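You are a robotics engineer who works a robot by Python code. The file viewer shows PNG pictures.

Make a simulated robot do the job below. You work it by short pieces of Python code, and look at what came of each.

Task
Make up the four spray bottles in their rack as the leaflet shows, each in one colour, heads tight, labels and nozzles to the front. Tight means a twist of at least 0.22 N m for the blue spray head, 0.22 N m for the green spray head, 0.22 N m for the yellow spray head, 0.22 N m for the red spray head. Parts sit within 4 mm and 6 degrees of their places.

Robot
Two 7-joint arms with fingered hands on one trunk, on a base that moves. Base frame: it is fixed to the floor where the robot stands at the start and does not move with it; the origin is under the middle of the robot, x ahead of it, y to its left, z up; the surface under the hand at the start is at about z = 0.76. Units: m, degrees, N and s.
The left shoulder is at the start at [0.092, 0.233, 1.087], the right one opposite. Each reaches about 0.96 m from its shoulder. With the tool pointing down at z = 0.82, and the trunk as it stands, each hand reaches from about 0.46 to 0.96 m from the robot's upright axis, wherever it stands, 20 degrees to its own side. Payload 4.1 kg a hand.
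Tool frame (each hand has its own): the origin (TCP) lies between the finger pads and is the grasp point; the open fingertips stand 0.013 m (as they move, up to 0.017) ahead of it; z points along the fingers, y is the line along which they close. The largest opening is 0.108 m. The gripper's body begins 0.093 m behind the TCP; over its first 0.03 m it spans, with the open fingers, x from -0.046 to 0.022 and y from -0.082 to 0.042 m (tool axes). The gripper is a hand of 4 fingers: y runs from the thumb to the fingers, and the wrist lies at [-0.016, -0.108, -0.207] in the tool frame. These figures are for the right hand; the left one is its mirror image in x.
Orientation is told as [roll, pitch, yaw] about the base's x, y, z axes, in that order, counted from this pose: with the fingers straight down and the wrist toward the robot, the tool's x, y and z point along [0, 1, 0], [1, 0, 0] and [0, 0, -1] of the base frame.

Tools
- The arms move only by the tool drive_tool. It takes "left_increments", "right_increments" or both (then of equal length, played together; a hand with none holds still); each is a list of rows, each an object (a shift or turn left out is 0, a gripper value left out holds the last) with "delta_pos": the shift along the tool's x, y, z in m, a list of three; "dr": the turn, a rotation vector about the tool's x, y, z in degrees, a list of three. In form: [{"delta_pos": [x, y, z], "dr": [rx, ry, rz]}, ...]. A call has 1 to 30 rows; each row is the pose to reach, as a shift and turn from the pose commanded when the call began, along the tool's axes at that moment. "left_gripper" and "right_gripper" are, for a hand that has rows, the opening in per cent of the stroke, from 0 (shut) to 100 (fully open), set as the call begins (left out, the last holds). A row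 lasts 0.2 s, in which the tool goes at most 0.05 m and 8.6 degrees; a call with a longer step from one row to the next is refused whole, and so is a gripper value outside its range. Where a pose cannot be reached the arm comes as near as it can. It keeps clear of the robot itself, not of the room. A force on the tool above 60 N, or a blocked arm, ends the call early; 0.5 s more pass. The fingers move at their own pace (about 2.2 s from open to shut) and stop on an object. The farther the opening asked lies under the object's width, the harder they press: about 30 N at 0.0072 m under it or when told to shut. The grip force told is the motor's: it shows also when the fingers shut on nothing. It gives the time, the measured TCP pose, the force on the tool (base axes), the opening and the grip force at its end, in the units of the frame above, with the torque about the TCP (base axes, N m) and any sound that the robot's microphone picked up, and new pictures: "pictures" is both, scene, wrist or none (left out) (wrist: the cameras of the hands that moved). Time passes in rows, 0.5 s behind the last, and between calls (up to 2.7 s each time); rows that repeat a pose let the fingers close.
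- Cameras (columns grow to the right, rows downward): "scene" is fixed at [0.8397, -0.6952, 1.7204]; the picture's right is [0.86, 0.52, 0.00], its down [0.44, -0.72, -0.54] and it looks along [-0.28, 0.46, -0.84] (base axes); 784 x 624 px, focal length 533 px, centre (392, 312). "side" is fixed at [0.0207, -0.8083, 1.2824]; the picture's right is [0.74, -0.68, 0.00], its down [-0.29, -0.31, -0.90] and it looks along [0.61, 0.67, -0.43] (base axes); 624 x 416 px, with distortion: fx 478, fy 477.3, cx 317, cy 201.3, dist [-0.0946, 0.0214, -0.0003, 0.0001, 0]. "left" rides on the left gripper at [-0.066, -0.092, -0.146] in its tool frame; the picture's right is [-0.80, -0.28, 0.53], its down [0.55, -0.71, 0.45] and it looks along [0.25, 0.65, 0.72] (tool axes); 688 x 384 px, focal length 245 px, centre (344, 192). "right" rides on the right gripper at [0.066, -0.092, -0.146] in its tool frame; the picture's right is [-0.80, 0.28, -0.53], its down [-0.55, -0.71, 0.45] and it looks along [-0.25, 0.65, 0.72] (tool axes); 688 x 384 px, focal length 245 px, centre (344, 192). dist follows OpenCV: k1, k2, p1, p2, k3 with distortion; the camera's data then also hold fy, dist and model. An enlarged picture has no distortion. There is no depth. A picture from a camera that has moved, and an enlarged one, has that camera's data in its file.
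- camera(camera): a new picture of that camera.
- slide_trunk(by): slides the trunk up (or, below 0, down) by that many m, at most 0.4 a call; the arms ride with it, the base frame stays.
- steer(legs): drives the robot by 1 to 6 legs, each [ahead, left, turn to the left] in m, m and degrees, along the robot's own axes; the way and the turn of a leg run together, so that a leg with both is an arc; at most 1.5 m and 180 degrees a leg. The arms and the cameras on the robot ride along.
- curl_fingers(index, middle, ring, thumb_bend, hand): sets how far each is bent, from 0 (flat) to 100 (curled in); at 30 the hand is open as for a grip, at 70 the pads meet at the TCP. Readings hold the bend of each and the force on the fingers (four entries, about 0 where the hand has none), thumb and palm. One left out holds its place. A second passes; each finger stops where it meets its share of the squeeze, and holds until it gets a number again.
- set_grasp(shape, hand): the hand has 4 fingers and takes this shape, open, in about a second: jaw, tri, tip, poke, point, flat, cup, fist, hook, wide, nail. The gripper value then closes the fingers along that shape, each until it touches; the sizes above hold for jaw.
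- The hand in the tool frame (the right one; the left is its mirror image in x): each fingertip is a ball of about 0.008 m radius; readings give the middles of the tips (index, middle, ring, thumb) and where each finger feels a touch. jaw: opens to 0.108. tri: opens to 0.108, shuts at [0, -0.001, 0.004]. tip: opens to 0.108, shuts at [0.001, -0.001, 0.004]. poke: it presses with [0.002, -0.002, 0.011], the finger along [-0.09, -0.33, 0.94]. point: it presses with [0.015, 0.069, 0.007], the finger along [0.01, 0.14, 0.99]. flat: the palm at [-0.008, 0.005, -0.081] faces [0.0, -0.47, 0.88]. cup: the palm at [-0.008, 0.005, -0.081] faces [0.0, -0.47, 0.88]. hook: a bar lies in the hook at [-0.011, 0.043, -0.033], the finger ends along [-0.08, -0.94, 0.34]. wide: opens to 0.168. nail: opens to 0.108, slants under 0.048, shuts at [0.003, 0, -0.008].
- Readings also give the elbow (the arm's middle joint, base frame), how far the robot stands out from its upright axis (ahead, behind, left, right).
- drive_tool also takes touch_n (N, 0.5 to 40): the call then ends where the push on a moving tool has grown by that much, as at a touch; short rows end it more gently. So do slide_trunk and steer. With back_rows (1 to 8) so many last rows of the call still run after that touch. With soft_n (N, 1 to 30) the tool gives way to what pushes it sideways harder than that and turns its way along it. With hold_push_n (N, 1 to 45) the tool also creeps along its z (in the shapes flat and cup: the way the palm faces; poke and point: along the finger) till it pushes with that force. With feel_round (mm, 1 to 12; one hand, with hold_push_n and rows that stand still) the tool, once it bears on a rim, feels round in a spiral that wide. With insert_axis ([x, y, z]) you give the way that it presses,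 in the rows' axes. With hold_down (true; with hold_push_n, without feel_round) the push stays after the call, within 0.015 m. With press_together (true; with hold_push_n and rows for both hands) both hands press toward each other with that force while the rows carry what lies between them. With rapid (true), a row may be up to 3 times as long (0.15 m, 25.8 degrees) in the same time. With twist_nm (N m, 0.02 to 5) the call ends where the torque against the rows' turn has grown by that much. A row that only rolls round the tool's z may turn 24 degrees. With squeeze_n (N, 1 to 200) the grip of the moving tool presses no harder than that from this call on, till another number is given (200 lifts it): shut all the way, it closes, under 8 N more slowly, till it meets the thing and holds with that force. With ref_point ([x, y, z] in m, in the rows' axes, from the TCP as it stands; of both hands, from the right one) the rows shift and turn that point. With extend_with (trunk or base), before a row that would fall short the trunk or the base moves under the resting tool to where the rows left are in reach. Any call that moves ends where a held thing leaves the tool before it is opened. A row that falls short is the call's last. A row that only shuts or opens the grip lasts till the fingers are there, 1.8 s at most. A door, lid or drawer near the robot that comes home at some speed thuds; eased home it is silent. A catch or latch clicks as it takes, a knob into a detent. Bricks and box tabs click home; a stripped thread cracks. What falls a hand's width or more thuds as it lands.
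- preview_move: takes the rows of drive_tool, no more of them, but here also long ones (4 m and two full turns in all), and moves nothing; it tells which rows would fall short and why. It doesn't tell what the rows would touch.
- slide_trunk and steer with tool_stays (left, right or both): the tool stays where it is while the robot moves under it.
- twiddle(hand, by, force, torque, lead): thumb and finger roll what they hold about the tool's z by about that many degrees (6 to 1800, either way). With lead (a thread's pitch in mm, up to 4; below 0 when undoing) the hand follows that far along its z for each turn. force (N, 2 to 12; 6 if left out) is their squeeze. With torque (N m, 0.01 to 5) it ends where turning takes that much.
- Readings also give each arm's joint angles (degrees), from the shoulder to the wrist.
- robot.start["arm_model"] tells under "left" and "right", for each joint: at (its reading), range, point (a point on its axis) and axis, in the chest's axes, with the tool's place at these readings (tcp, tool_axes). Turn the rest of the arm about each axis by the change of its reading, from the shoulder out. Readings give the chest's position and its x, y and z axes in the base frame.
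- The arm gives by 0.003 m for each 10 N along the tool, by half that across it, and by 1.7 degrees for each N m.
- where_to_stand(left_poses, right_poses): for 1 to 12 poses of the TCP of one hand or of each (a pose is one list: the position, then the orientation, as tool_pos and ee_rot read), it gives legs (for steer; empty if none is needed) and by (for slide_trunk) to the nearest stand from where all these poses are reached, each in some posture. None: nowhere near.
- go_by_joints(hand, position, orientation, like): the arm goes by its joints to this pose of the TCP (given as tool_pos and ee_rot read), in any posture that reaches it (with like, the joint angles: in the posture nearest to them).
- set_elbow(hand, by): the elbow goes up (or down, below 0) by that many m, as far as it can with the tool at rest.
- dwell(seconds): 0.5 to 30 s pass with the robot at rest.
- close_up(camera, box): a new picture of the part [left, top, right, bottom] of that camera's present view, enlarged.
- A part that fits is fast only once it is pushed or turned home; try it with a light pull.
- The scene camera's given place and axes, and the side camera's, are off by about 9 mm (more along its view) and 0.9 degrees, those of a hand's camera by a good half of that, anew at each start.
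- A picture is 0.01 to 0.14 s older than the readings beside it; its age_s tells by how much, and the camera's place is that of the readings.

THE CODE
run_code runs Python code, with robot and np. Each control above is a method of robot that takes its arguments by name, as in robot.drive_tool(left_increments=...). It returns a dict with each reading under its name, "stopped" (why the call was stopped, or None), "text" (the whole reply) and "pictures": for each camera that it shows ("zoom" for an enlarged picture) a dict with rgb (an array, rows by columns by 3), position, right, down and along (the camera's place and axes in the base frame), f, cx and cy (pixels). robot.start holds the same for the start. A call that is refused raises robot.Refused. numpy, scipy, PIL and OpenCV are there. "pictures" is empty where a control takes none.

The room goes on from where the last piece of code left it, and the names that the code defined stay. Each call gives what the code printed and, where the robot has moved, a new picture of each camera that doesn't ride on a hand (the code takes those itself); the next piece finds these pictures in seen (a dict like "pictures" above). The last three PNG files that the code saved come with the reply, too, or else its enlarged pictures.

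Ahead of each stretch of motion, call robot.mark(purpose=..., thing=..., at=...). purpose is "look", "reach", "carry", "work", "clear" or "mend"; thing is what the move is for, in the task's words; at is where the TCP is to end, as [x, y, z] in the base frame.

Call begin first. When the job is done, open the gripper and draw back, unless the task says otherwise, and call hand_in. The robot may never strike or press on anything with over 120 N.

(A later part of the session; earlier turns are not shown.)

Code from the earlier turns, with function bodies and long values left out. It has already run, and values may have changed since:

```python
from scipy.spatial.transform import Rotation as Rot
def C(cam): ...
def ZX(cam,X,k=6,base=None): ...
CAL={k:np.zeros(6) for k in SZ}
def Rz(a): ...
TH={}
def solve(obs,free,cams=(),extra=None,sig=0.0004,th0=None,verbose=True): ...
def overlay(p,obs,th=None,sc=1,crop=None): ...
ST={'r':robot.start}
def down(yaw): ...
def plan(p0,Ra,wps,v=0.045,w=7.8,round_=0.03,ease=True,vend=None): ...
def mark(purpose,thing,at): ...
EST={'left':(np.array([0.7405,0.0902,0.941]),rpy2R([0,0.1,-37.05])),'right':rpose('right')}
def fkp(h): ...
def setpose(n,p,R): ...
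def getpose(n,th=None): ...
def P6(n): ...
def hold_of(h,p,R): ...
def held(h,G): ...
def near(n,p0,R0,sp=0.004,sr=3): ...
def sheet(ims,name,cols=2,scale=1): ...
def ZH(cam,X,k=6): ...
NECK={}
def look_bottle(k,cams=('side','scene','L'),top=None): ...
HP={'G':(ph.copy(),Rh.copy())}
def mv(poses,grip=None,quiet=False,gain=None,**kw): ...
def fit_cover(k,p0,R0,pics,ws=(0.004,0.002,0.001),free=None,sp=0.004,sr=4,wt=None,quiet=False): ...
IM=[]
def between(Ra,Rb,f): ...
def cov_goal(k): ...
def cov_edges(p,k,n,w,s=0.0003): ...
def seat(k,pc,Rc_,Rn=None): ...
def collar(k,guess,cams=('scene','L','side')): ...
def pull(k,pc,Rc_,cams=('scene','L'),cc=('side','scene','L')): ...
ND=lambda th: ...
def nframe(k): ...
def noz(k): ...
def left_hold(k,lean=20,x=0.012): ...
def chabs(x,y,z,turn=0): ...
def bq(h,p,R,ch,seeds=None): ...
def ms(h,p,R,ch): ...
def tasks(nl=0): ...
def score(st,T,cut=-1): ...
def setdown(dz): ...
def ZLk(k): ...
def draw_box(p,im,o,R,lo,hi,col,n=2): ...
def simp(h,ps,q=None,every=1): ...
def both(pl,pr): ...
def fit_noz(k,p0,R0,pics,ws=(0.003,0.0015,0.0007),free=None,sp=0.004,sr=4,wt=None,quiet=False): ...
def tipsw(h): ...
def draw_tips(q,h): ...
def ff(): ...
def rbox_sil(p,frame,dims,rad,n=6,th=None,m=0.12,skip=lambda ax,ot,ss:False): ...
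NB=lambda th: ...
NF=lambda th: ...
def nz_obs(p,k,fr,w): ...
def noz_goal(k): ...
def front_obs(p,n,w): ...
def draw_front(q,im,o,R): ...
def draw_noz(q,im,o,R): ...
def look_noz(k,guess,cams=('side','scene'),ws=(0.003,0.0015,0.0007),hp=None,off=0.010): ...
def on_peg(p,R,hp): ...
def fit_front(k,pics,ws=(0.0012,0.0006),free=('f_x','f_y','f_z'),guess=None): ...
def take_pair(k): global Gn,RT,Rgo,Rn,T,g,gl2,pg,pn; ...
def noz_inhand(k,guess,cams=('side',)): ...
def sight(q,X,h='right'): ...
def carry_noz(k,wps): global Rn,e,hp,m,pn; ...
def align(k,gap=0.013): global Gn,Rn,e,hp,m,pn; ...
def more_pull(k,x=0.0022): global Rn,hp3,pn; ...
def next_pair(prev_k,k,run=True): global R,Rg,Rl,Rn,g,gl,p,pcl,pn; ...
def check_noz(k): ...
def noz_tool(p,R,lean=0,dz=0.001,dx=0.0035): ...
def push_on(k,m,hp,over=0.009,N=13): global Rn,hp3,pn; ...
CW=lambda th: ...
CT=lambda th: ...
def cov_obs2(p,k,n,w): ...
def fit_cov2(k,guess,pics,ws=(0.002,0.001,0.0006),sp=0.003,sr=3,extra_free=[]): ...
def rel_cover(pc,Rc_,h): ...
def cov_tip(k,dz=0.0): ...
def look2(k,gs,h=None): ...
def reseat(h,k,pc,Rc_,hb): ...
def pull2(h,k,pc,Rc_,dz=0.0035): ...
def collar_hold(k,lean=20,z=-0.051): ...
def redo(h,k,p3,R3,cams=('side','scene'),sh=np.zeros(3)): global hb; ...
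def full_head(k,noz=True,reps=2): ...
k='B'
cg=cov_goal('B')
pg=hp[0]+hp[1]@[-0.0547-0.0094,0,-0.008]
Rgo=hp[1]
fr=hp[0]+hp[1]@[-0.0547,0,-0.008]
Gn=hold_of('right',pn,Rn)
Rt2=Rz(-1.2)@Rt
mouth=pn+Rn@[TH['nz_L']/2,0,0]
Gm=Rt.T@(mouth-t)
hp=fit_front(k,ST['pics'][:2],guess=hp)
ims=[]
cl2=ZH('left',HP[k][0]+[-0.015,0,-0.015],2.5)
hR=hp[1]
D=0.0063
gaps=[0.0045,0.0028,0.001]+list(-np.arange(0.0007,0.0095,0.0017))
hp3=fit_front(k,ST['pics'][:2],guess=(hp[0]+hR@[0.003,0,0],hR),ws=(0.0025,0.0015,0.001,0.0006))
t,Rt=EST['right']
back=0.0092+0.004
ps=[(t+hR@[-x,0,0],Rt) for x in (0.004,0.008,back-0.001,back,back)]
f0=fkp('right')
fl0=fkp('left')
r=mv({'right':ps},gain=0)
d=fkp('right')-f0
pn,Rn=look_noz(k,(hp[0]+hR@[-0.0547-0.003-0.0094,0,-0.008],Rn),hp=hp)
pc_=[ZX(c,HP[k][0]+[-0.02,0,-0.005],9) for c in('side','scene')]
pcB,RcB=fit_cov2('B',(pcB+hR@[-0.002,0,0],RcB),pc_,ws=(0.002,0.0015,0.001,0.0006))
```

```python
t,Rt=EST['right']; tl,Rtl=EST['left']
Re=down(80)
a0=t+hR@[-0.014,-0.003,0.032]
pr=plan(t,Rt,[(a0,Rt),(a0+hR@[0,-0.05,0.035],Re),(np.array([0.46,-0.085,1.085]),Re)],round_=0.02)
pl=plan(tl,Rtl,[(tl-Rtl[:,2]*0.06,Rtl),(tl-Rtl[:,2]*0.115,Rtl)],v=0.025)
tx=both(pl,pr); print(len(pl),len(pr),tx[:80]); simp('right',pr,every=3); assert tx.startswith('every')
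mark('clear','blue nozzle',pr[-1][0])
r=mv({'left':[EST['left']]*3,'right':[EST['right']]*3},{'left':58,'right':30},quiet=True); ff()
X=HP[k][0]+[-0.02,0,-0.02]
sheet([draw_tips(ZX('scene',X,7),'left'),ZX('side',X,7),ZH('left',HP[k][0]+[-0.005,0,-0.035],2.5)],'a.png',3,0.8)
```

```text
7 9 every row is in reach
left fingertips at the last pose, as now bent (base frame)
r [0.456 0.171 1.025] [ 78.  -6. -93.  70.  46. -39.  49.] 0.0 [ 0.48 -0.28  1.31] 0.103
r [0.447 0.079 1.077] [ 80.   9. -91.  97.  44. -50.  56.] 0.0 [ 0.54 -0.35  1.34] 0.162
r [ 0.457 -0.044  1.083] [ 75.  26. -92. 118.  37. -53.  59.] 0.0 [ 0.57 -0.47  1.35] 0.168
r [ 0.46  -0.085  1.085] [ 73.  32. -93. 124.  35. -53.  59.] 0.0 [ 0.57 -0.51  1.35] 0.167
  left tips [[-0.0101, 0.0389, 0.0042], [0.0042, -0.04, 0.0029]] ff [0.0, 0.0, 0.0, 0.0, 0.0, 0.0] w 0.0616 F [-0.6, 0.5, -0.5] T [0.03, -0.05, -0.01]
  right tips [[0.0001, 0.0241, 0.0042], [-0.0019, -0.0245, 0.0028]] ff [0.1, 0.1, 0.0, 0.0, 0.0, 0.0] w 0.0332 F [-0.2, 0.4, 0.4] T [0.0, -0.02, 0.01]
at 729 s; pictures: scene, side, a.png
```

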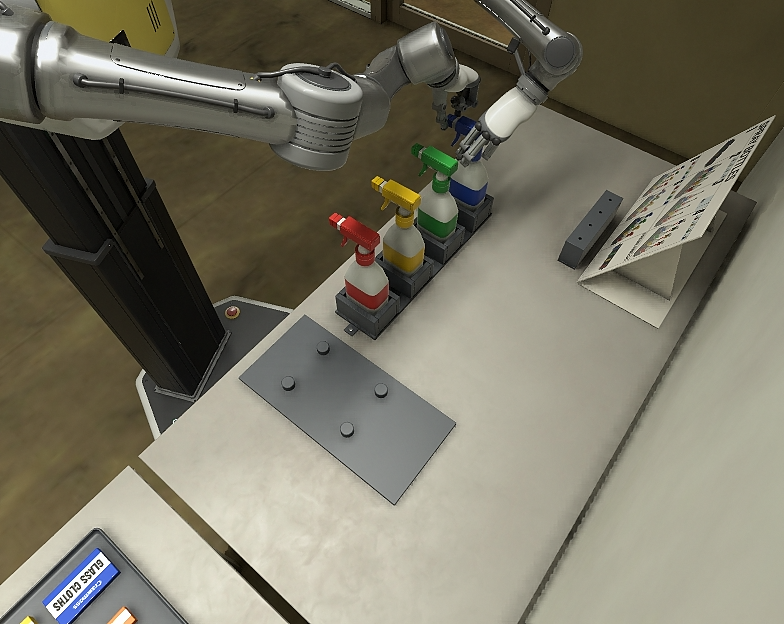

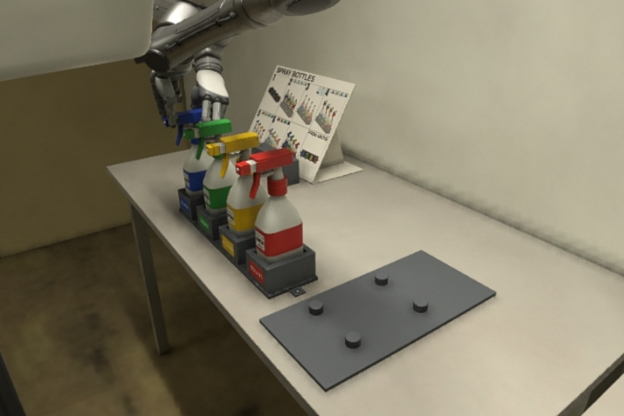

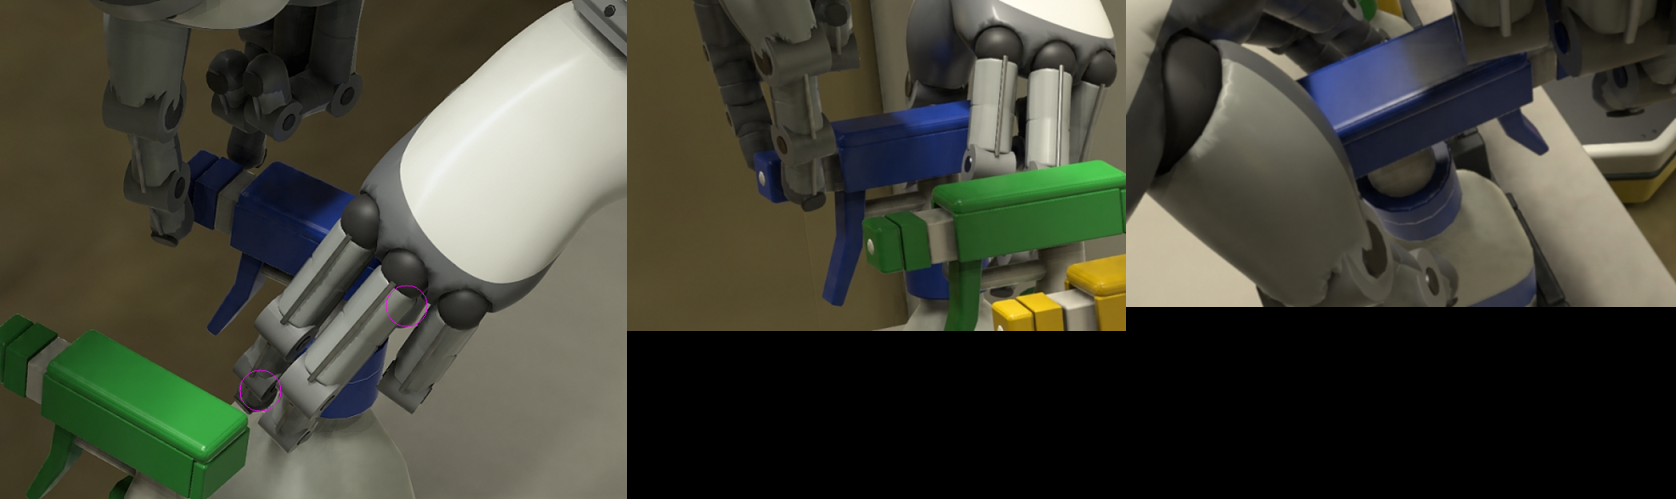

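```python
r=mv({'left':pl,'right':pr}); ff()
IM.clear()
HF={}
for k_ in 'BG': HF[k_]=full_head(k_)
cr=ZH('right',noz_goal('Y')[0]+[0.015,0,0],6)
cl=ZH('left',noz_goal('B')[0]+[0.015,0,0],6)
cg_=ZH('right',noz_goal('G')[0]+[0.015,0,0],6)
sheet([cr,cg_,cl]+[ZX(c,noz_goal('B')[0]+[0.012,0,0],12) for c in('side','scene')],'b.png',3,0.9)
```

```text
left pos [0.5677 0.158  1.0723] rot [-20.2, -0.2, -97.9] F [-0.5, 0.4, -0.2] T [0.0, -0.03, 0.01] w 0.0616 gf 0.0 ff [0.0, 0.0, 0.1, 0.0, 0.1, 0.0]
right pos [ 0.4587 -0.0847  1.0858] rot [0.0, -0.3, 80.1] F [0.3, 0.3, 0.1] T [-0.01, -0.01, -0.02] w 0.0332 gf 0.0 ff [0.0, 0.1, 0.0, 0.1, 0.0, 0.1]
t 731.2 stopped: None ["left joints allow a turn about the tool's z of: [20.0, -270.0]", "right joints allow a turn about the tool's z of: [110.0, -30.0]"]
  est [0.5682 0.1575 1.0717] [-20.18  -0.1  -97.94] meas-tgt [-1.5  0.7 -0.2] fk-est [-4.2  0.4  1.3] q [70.8, 45.5, -75.3, 53.4, 125.9, -97.6, -87.4]
  est [ 0.4589 -0.0854  1.0855] [ 0.01 -0.14 80.05] meas-tgt [-2.4 -0.8  1.2] fk-est [-4.8  1.1  2.3] q [75.4, 31.9, -94.9, 124.1, 33.5, -52.3, 62.2]
  left tips [[-0.0101, 0.0389, 0.0042], [0.0042, -0.04, 0.0029]] ff [0.0, 0.0, 0.1, 0.0, 0.1, 0.0] w 0.0616 F [-0.5, 0.4, -0.2] T [0.0, -0.03, 0.01]
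  right tips [[0.0001, 0.0241, 0.0042], [-0.0019, -0.0245, 0.0028]] ff [0.0, 0.1, 0.0, 0.1, 0.0, 0.1] w 0.0332 F [0.3, 0.3, 0.1] T [-0.01, -0.01, -0.02]
n 91 median |e| mm 0.090 p90 0.343
B head [0.5276 0.1634 1.0114] rpy [-0.06  0.62 -5.54] vs before [-0.2  0.4  0.1]
   cover vs its bar mm [ 0.22 -0.13 -0.29] rpy [ 0.42 -0.33  0.23]
   mouth vs bar face mm [-0.96  0.52 -0.3 ] rpy [ 1.46 -0.35 -0.54]
    total angle 1.6 abs yaw -6.1
n 93 median |e| mm 0.073 p90 0.228
G head [0.5127 0.0435 1.0115] rpy [ 0.6   0.06 -9.19] vs before [-0.1 -0.5 -0. ]
   cover vs its bar mm [ 0.63  0.48 -0.24] rpy [-0.96  0.18  0.44]
   mouth vs bar face mm [-0.56  0.02  0.03] rpy [-0.97  0.52  0.53]
    total angle 1.2 abs yaw -8.7
at 731 s; pictures: scene, side, b.png
```

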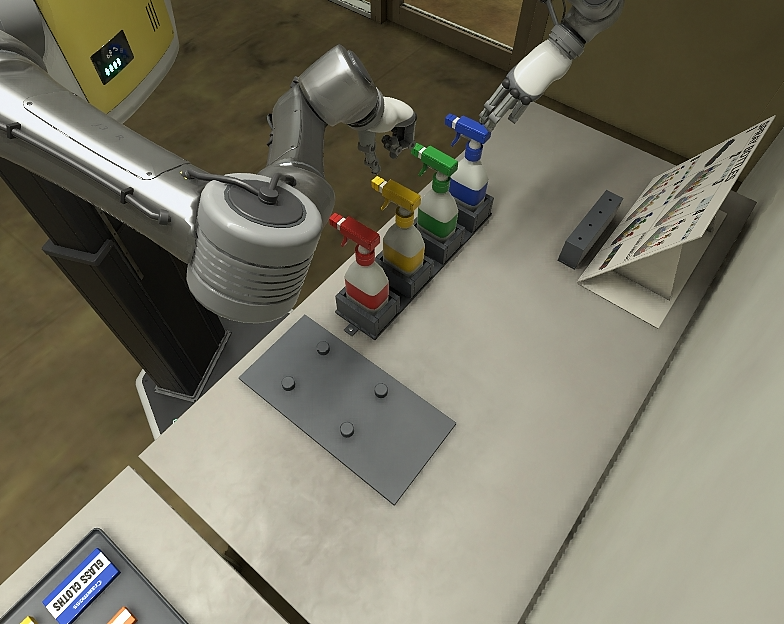

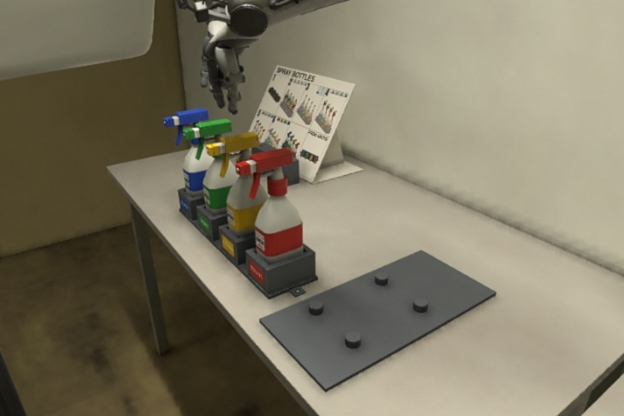

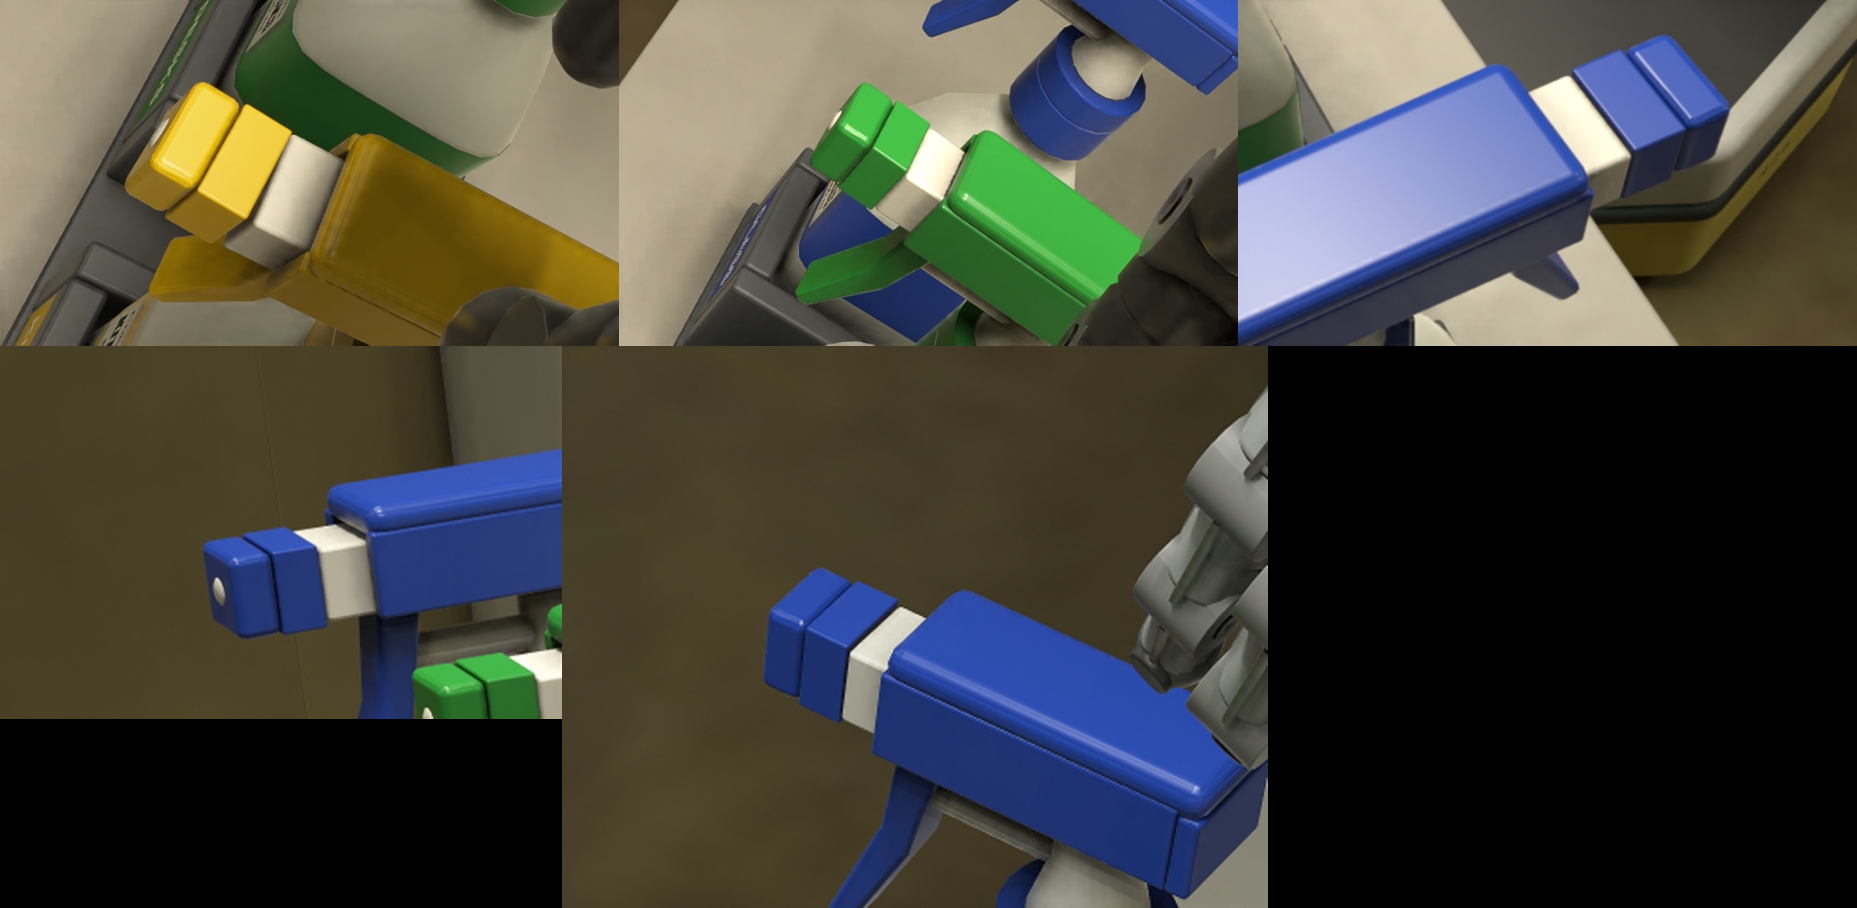

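```python
IM.clear()
HF['Y']=full_head('Y'); nY=getpose('o'); HF['R']=full_head('R')
```

```text
n 91 median |e| mm 0.146 p90 0.302
Y head [ 0.4969 -0.0754  1.0114] rpy [ 0.32  0.28 -6.33] vs before [-0.5 -0.5 -0.1]
   cover vs its bar mm [ 0.39  0.32 -0.49] rpy [-0.53 -0.28  0.32]
   mouth vs bar face mm [-1.4  -0.05  0.12] rpy [ 1.33  0.12 -4.06]
    total angle 4.3 abs yaw -10.4
n 91 median |e| mm 0.131 p90 0.231
R head [ 0.4816 -0.194   1.0114] rpy [ 0.69  0.12 -6.64] vs before [-0.8 -0.2 -0.2]
   cover vs its bar mm [ 0.62  0.65 -0.4 ] rpy [-1.3   0.26  0.16]
   mouth vs bar face mm [-0.63 -0.18  0.21] rpy [-0.69 -0.01  0.21]
    total angle 0.7 abs yaw -6.4
at 731 s; pictures: 2119_zoom.png, 2120_zoom.png, 2121_zoom.png
```

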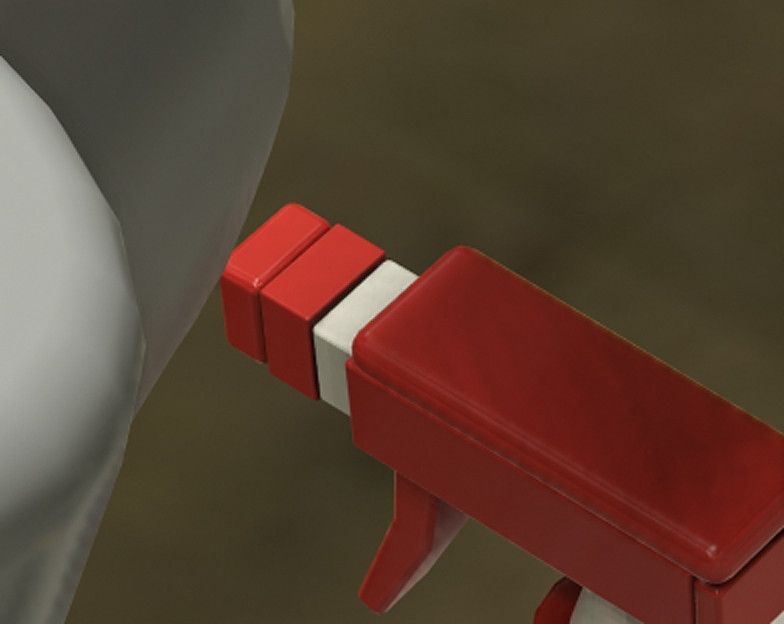

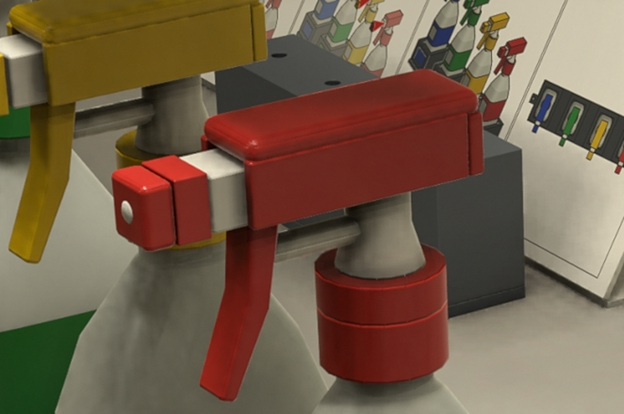

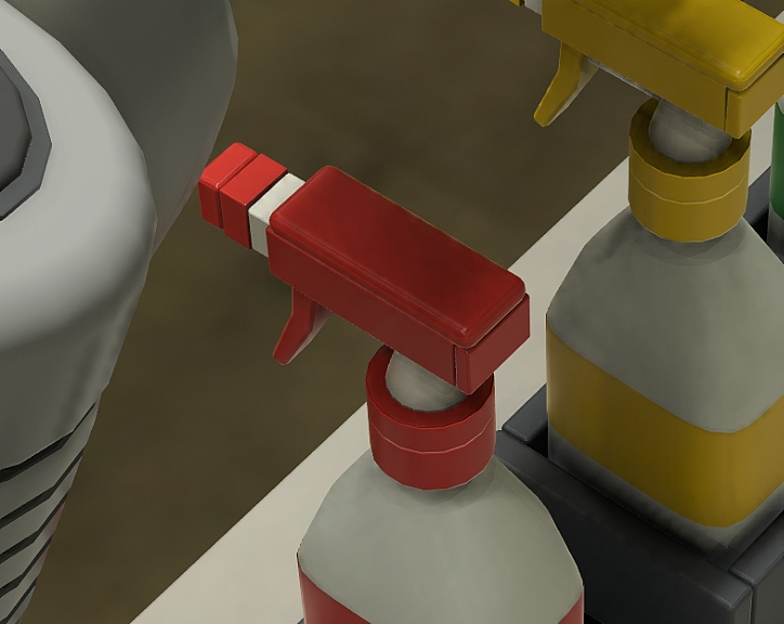

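```python
def joint_check(k,h0,n0,cam='right'):
    X=noz_goal(k)[0]+[0.012,0,0]
    pf=[ZX(c,X,12) for c in('side','scene')]
    pr=ZH(cam,X+[0.012,0,0],5); pr['cam']='R2'; CAL['R2']=CAL[cam].copy(); c0=CAL['R2'].copy()
    pc_=[ZX(c,h0[0]+[-0.015,0,-0.025],6.5) for c in('side','scene')]
    setpose('o',*n0); setpose('f',*h0)
    cov=(h0[0]+h0[1]@[-0.0102+0.0004,0.0003,0.0063-0.0003],h0[1]); setpose('cc',*cov)
    n1,n2,n3=near('o',*n0,0.003,10),near('f',*h0,0.002,2),near('cc',*cov,0.002,2)
    for w in(0.003,0.002,0.001,0.0006,0.0004):
        O=[o for q in pf+[pr] for o in nz_obs(q,k,lambda th:getpose('o',th),w if q is pr else min(w,0.0006))]
        O+=[o for q in pc_+[pr] for o in cov_obs2(q,k,'cc',w if q is pr else min(w,0.0006))]
        if w<0.0015: O+=[o for q in pf+[pr] for o in front_obs(q,'f',min(w,0.0006))]
        O=[o for o in O if len(o['idx'])]
        for o in O: o['s']=0.0001 if o['p'] is pr else 0.0002
        solve(O,P6('o')+P6('f')+P6('cc'),['R2'],lambda th,cal:n1(th,cal)+n2(th,cal)+n3(th,cal)+list((cal['R2'][:3]-c0[:3])/0.002)+list((cal['R2'][3:]-c0[3:])/np.radians(0.3)),verbose=w<0.0005)
    n,h,c=getpose('o'),getpose('f'),getpose('cc')
    E=lambda R_:Rot.from_matrix(R_).as_euler('xyz',degrees=True).round(2)
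    print(k,'nozzle',E(n[1]),'bar',E(h[1]),'cover',E(c[1]),'R2',((CAL['R2']-c0)[:3]*1000).round(1))
    on_peg(*n,h); print('  total vs bar %.2f vs cover %.2f'%tuple(np.degrees(Rot.from_matrix(x[1].T@n[1]).magnitude()) for x in(h,c)))
    return overlay(pr,O),pr
for i in range(2): im,pr_=joint_check('Y',HF['Y'],nY)
sheet([im,ZH('right',noz_goal('Y')[0]+[0.008,0,0],10)],'d.png',2,1.4)
```

```text
n 255 median |e| mm 0.106 p90 0.283
Y nozzle [  0.55   0.45 -10.53] bar [-0.49 -0.18 -7.07] cover [ 0.57 -0.17 -6.4 ] R2 [-6.9  0.9  0.6]
mouth vs bar face mm [-1.51 -0.23  0.1 ] rpy [ 1.02  0.66 -3.45]
  total vs bar 3.67 vs cover 4.18
n 256 median |e| mm 0.104 p90 0.289
Y nozzle [  0.57   0.53 -10.49] bar [-0.5 -0.3 -7. ] cover [ 0.69 -0.17 -6.38] R2 [-6.5  1.   0.8]
mouth vs bar face mm [-1.51 -0.22  0.1 ] rpy [ 1.05  0.87 -3.49]
  total vs bar 3.75 vs cover 4.17
at 731 s; pictures: d.png
```

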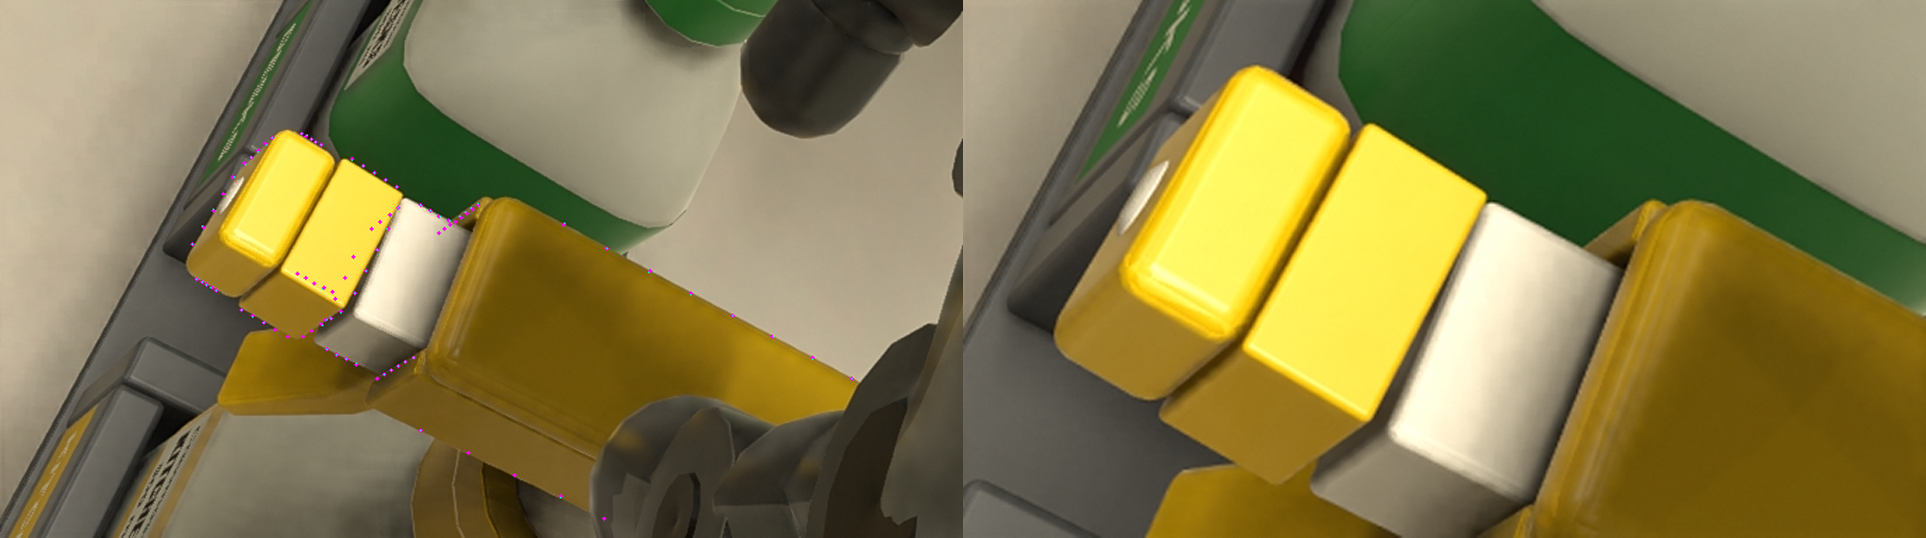

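```python
IM.clear()
for k_ in 'BGYR':
    old=getpose('s'+k_); print(k_,'before',old[0],Rot.from_matrix(old[1]).as_euler('xyz',degrees=True).round(2),'neck',NECK[k_])
    look_bottle(k_,cams=('side','scene'))
sheet(IM,'e.png',4,0.9)
t,Rt=EST['right']; tl,Rtl=EST['left']
pr=plan(t,Rt,[(np.array([0.47,-0.16,1.11]),Rt),(np.array([0.52,-0.36,1.10]),down(72))],round_=0.04)
pl=plan(tl,Rtl,[(tl+[0.0,0.02,0.04],Rtl),(np.array([0.52,0.29,1.15]),Rtl)],v=0.03,round_=0.04)
print(len(pl),len(pr),both(pl,pr)); simp('right',pr,every=2); simp('left',pl,every=2)
```

```text
B before [0.527  0.1625 0.9588] [ 0.14 -0.21 -9.07] neck [0.5272 0.1623 0.9587]
bottle [0.5272 0.1643 0.9587] [-0.63 -0.11 -7.01]
G before [0.5128 0.0442 0.9588] [-0.29 -0.   -9.05] neck [0.5116 0.0437 0.9587]
bottle [0.5126 0.0447 0.9587] [-0.48 -0.12 -8.97]
Y before [ 0.4955 -0.074   0.9591] [-0.37 -0.65 -9.26] neck [ 0.4964 -0.0741  0.9587]
bottle [ 0.4967 -0.0743  0.9587] [-0.53 -0.1  -8.42]
R before [ 0.482  -0.1922  0.9587] [-0.7  -0.08 -8.92] neck [ 0.4829 -0.1928  0.9587]
bottle [ 0.4818 -0.1926  0.9586] [-0.47  0.12 -6.92]
8 8 every row is in reach
left fingertips at the last pose, as now bent (base frame): [[0.503, 0.253, 1.149], [0.521, 0.25, 1.144], [0.566, 0.292, 1.198], [0.528, 0.329, 1.146]]
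right fingertips at the last pose, as now bent (base frame): [[0.528, -0.336, 1.096], [0.528, -0.366, 1.151], [0.544, -0.375, 1.16], [0.515, -0.383, 1.097]]
r [ 0.462 -0.105  1.092] [ 75.  35. -95. 126.  34. -51.  61.] 0.0 [ 0.58 -0.53  1.37] 0.172
r [ 0.477 -0.186  1.108] [ 74.  49. -96. 136.  33. -49.  59.] 0.0 [ 0.57 -0.61  1.39] 0.197
r [ 0.498 -0.273  1.104] [ 70.  63. -98. 141.  30. -44.  56.] 0.0 [ 0.53 -0.71  1.41] 0.226
r [ 0.516 -0.345  1.101] [  67.   75. -100.  142.   29.  -36.   51.] 0.0 [ 0.49 -0.77  1.43] 0.265
r [ 0.52 -0.36  1.1 ] [  66.   78. -100.  142.   29.  -34.   50.] 0.0 [ 0.48 -0.78  1.44] 0.274
l [0.568 0.163 1.083] [ 72.  45. -75.  51. 126. -99. -88.] 0.0 [0.35 0.2  1.38] 0.176
l [0.56  0.196 1.115] [  73.   48.  -75.   50.  126. -103.  -90.] 0.0 [0.34 0.21 1.39] 0.213
l [0.54  0.242 1.134] [  74.   51.  -74.   46.  126. -108.  -94.] 0.0 [0.33 0.22 1.4 ] 0.243
l [0.523 0.282 1.147] [  74.   51.  -74.   40.  124. -112. -100.] 0.0 [0.33 0.22 1.41] 0.271
l [0.52 0.29 1.15] [  74.   51.  -74.   39.  123. -113. -101.] 0.0 [0.33 0.22 1.41] 0.277
at 731 s; pictures: scene, side, e.png
```

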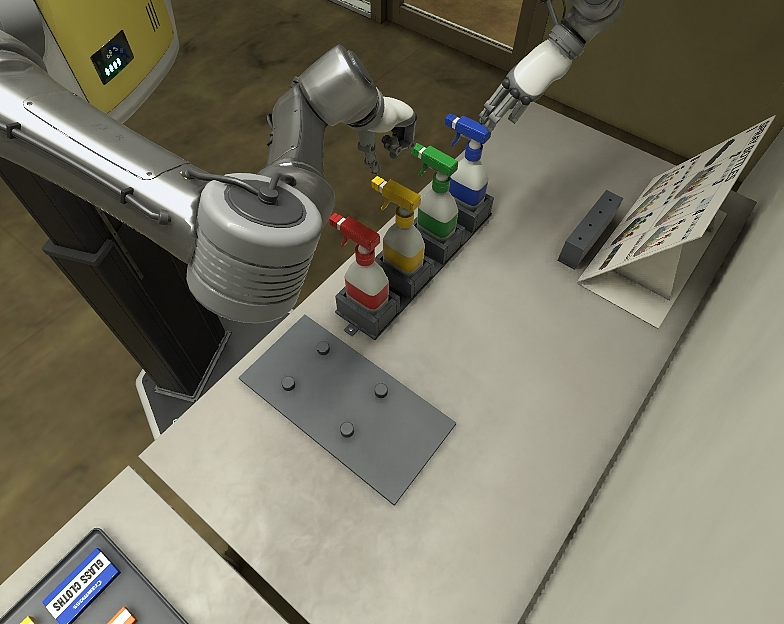

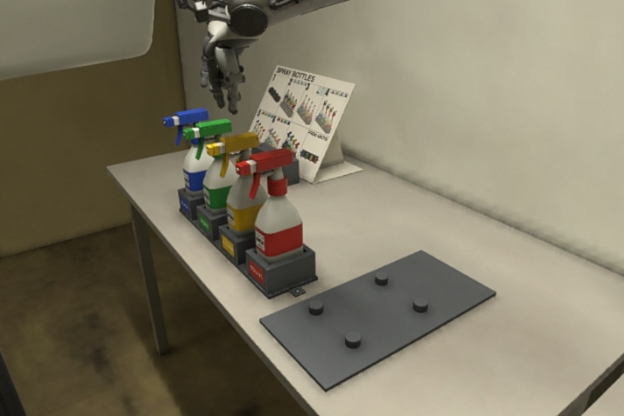

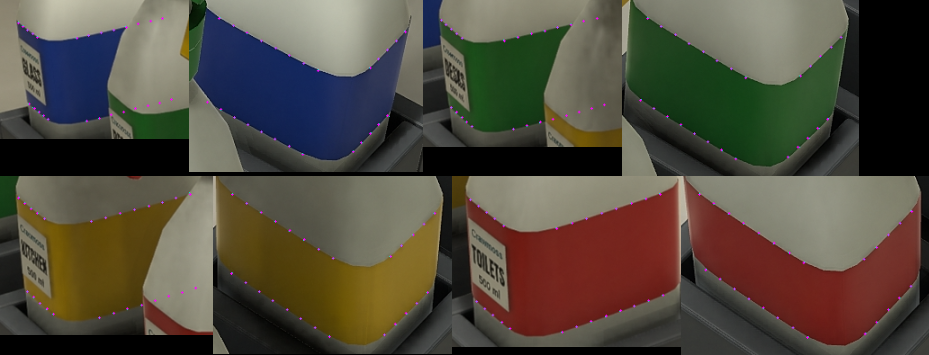

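```python
pr=plan(t,Rt,[(np.array([0.49,-0.16,1.115]),down(76)),(np.array([0.60,-0.35,1.10]),down(60))],round_=0.04)
Rl2=Rz(-100)@np.eye(3); Rle=between(Rtl,down(-98),0.6)
pl=plan(tl,Rtl,[(tl+[0.0,0.02,0.04],between(Rtl,Rle,0.3)),(np.array([0.55,0.27,1.15]),Rle)],v=0.028,round_=0.04)
tx=both(pl,pr); print(len(pl),len(pr),tx[:60]); simp('right',pr,every=3); simp('left',pl,every=3); assert tx.startswith('every')
mark('clear','spray bottles',pr[-1][0])
r=mv({'left':pl,'right':pr},{'left':100,'right':100}); ff()
c0_=np.array([0.49,-0.01,0.91])
sheet([ZX('side',c0_,2.0),ZX('scene',c0_,2.2),C('left'),C('right')],'f.png',2,1.1)
```

```text
7 9 every row is in reach
left fingertips at the last pose, as n
r [ 0.466 -0.102  1.092] [ 75.  35. -95. 126.  34. -51.  62.] 0.0 [ 0.58 -0.53  1.37] 0.173
r [ 0.517 -0.206  1.111] [ 73.  53. -95. 134.  34. -48.  61.] 0.0 [ 0.56 -0.64  1.4 ] 0.205
r [ 0.579 -0.314  1.103] [ 69.  69. -96. 134.  33. -40.  57.] 0.0 [ 0.51 -0.74  1.42] 0.25
r [ 0.6  -0.35  1.1 ] [ 68.  74. -96. 133.  34. -36.  56.] 0.0 [ 0.49 -0.76  1.43] 0.272
l [0.568 0.163 1.083] [ 72.  46. -75.  53. 126. -98. -88.] 0.0 [0.34 0.2  1.38] 0.177
l [0.56  0.22  1.129] [ 73.  54. -73.  56. 127. -99. -93.] 0.0 [0.31 0.23 1.41] 0.237
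l [0.55 0.27 1.15] [  73.   57.  -71.   52.  126. -101. -100.] 0.0 [0.3  0.25 1.42] 0.278
left pos [0.5501 0.2696 1.1496] rot [-7.9, 0.2, -97.9] F [0.4, -0.4, -0.2] T [0.02, -0.02, 0.0] w 0.1041 gf 0.1 ff [0.0, 0.0, 0.0, 0.0, 0.0, 0.0]
right pos [ 0.6013 -0.3492  1.099 ] rot [0.2, 0.1, 60.1] F [0.2, -0.1, 0.4] T [0.0, 0.01, 0.0] w 0.1057 gf 0.1 ff [0.0, 0.0, 0.2, 0.0, 0.1, 0.1]
t 734.0 stopped: None ["left joints allow a turn about the tool's z of: [70.0, -250.0]", "right joints allow a turn about the tool's z of: [120.0, -20.0]"]
  est [0.5501 0.2699 1.15  ] [ -8.     0.07 -97.97] meas-tgt [ 0.1 -0.1 -0.1] fk-est [-2.7 -1.2  2.6] q [72.3, 58.2, -69.9, 53.6, 125.8, -101.0, -99.6]
  est [ 0.6007 -0.35    1.0997] [ 0.07  0.03 60.05] meas-tgt [ 1.6 -0.  -0.7] fk-est [-2.   0.8  1.4] q [67.8, 73.9, -95.8, 132.9, 33.9, -36.8, 56.2]
  left tips [[-0.0102, 0.0618, 0.0039], [0.0064, -0.0604, 0.0024]] ff [0.0, 0.0, 0.0, 0.0, 0.0, 0.0] w 0.1041 F [0.4, -0.4, -0.2] T [0.02, -0.02, 0.0]
  right tips [[-0.0004, 0.0589, 0.0042], [-0.0076, -0.061, 0.002]] ff [0.0, 0.0, 0.2, 0.0, 0.1, 0.1] w 0.1057 F [0.2, -0.1, 0.4] T [0.0, 0.01, 0.0]
at 734 s; pictures: scene, side, f.png
```

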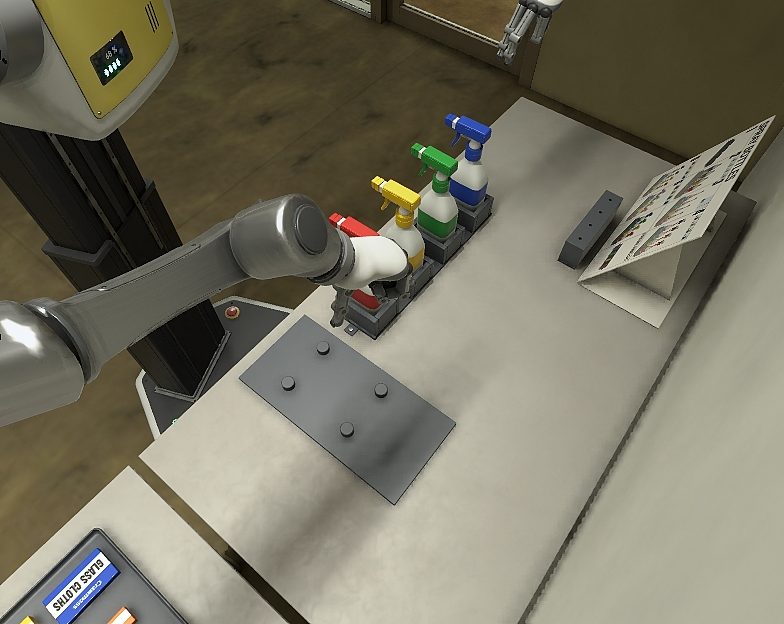

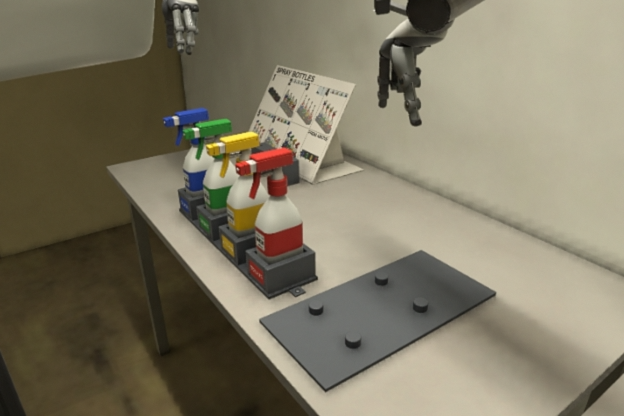

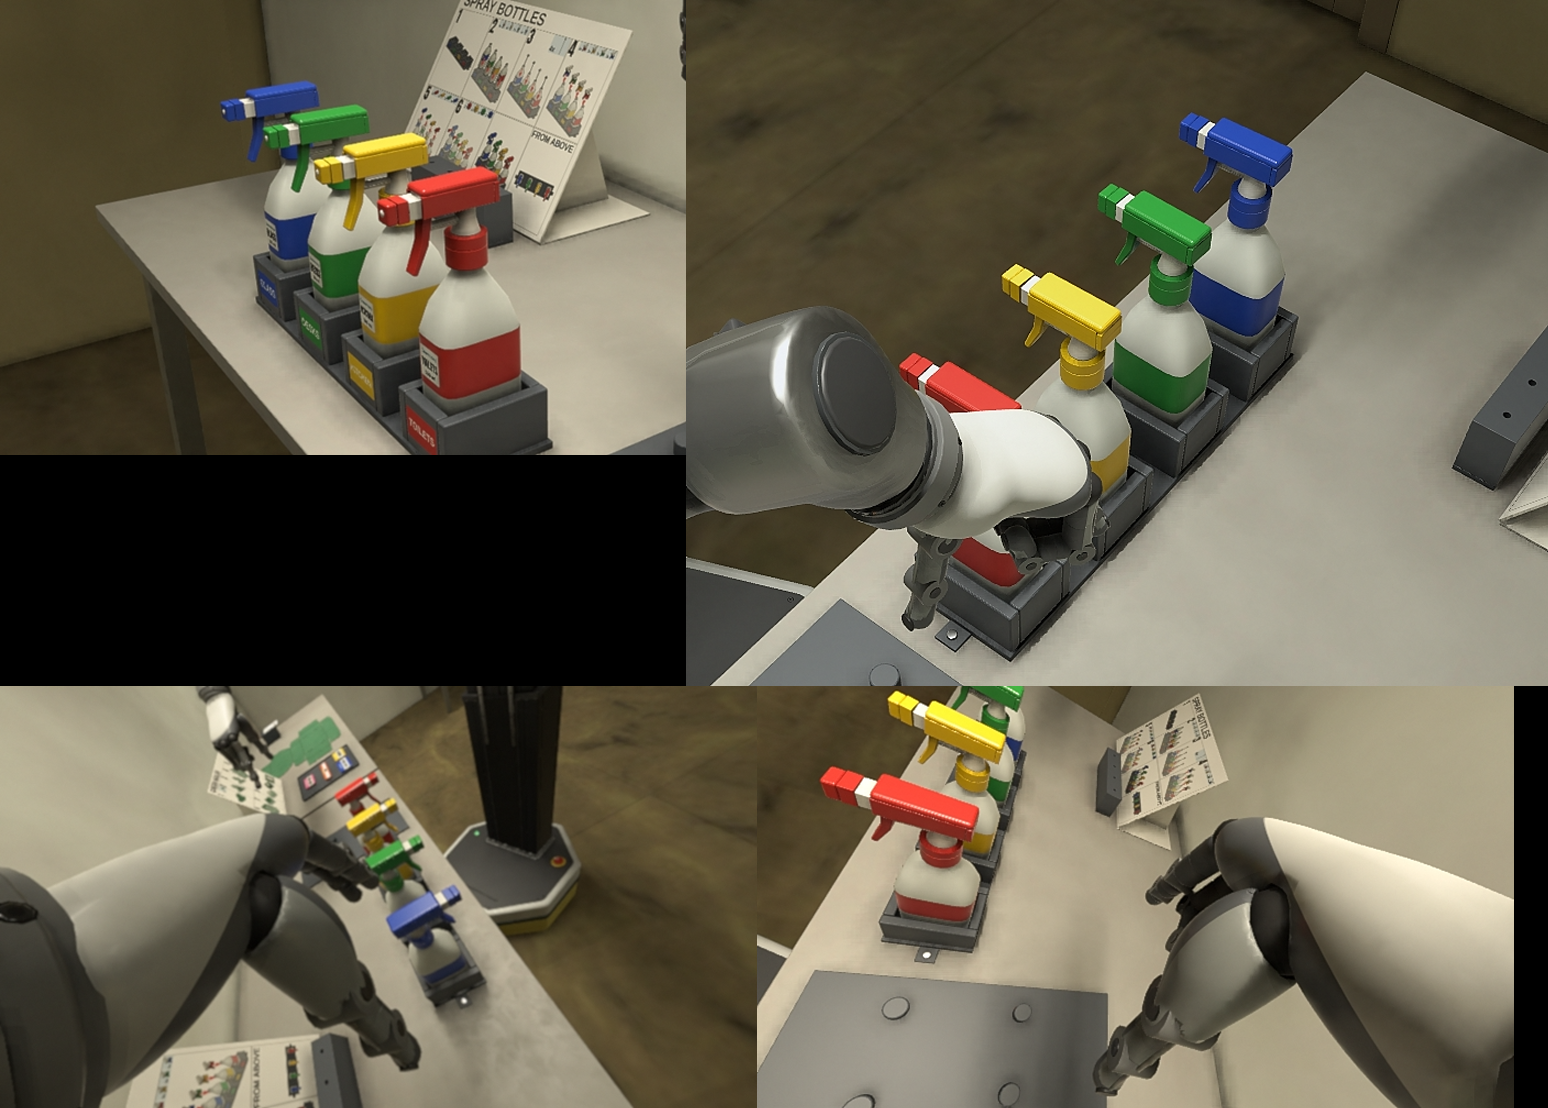

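```python
IM.clear()
for k_ in 'BG': full_head(k_)
lf=robot.close_up(camera='side',box=[245,60,365,190])['pictures']['zoom']['rgb']
lf2=robot.close_up(camera='scene',box=[565,100,784,310])['pictures']['zoom']['rgb']
st=robot.start['pictures']
sheet([lf,lf2,st['scene']['rgb'],C('scene')['rgb']],'g.png',2,1.0)
```

```text
n 93 median |e| mm 0.087 p90 0.289
B head [0.5276 0.1634 1.0114] rpy [-0.04  0.63 -5.6 ] vs before [-0.2  0.3  0.1]
   cover vs its bar mm [ 0.21 -0.1  -0.28] rpy [ 0.45 -0.35  0.31]
   mouth vs bar face mm [-0.97  0.47 -0.29] rpy [ 1.48 -0.36 -0.44]
    total angle 1.6 abs yaw -6.0
n 92 median |e| mm 0.084 p90 0.209
G head [0.5126 0.0434 1.0114] rpy [ 0.67  0.07 -9.3 ] vs before [-0.1 -0.6 -0.1]
   cover vs its bar mm [ 0.67  0.48 -0.2 ] rpy [-0.83  0.13  0.59]
   mouth vs bar face mm [-0.54 -0.04  0.07] rpy [-1.05  0.48  0.66]
    total angle 1.3 abs yaw -8.6
at 734 s; pictures: g.png
```

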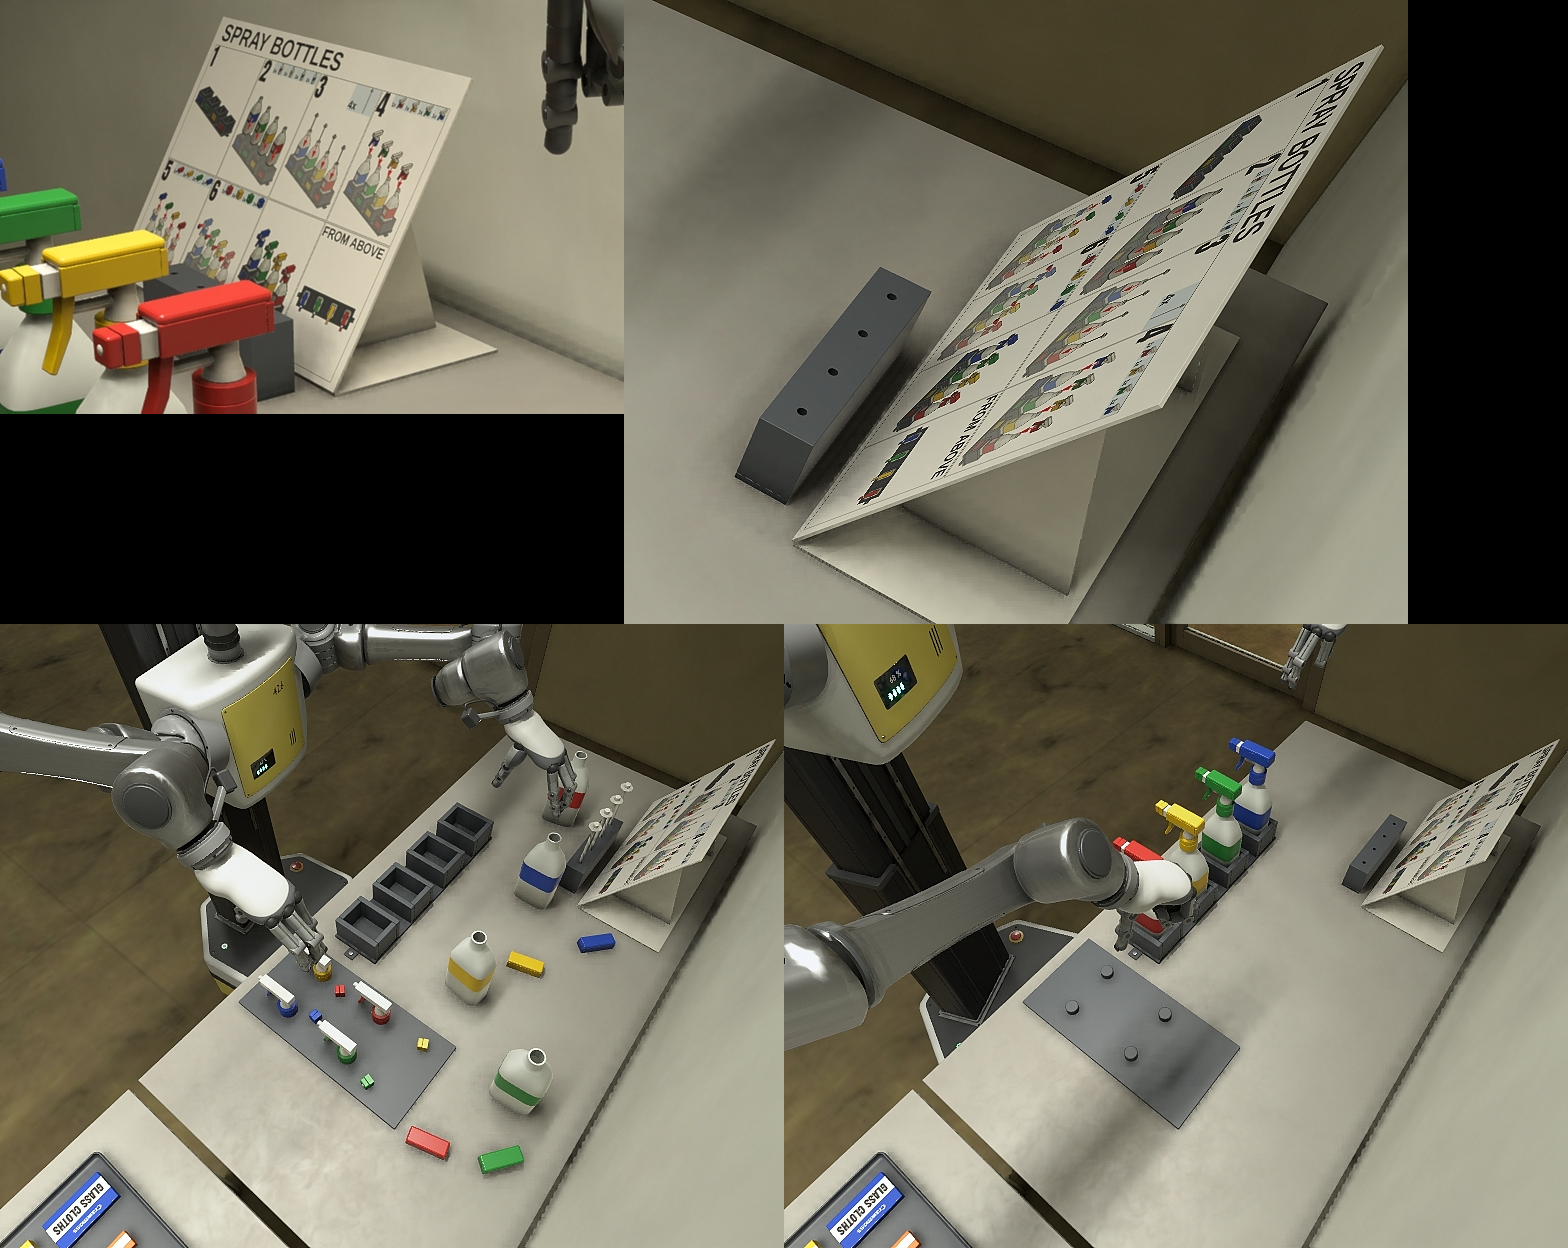

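Request:
hand_in()

```text
Handed in.
```

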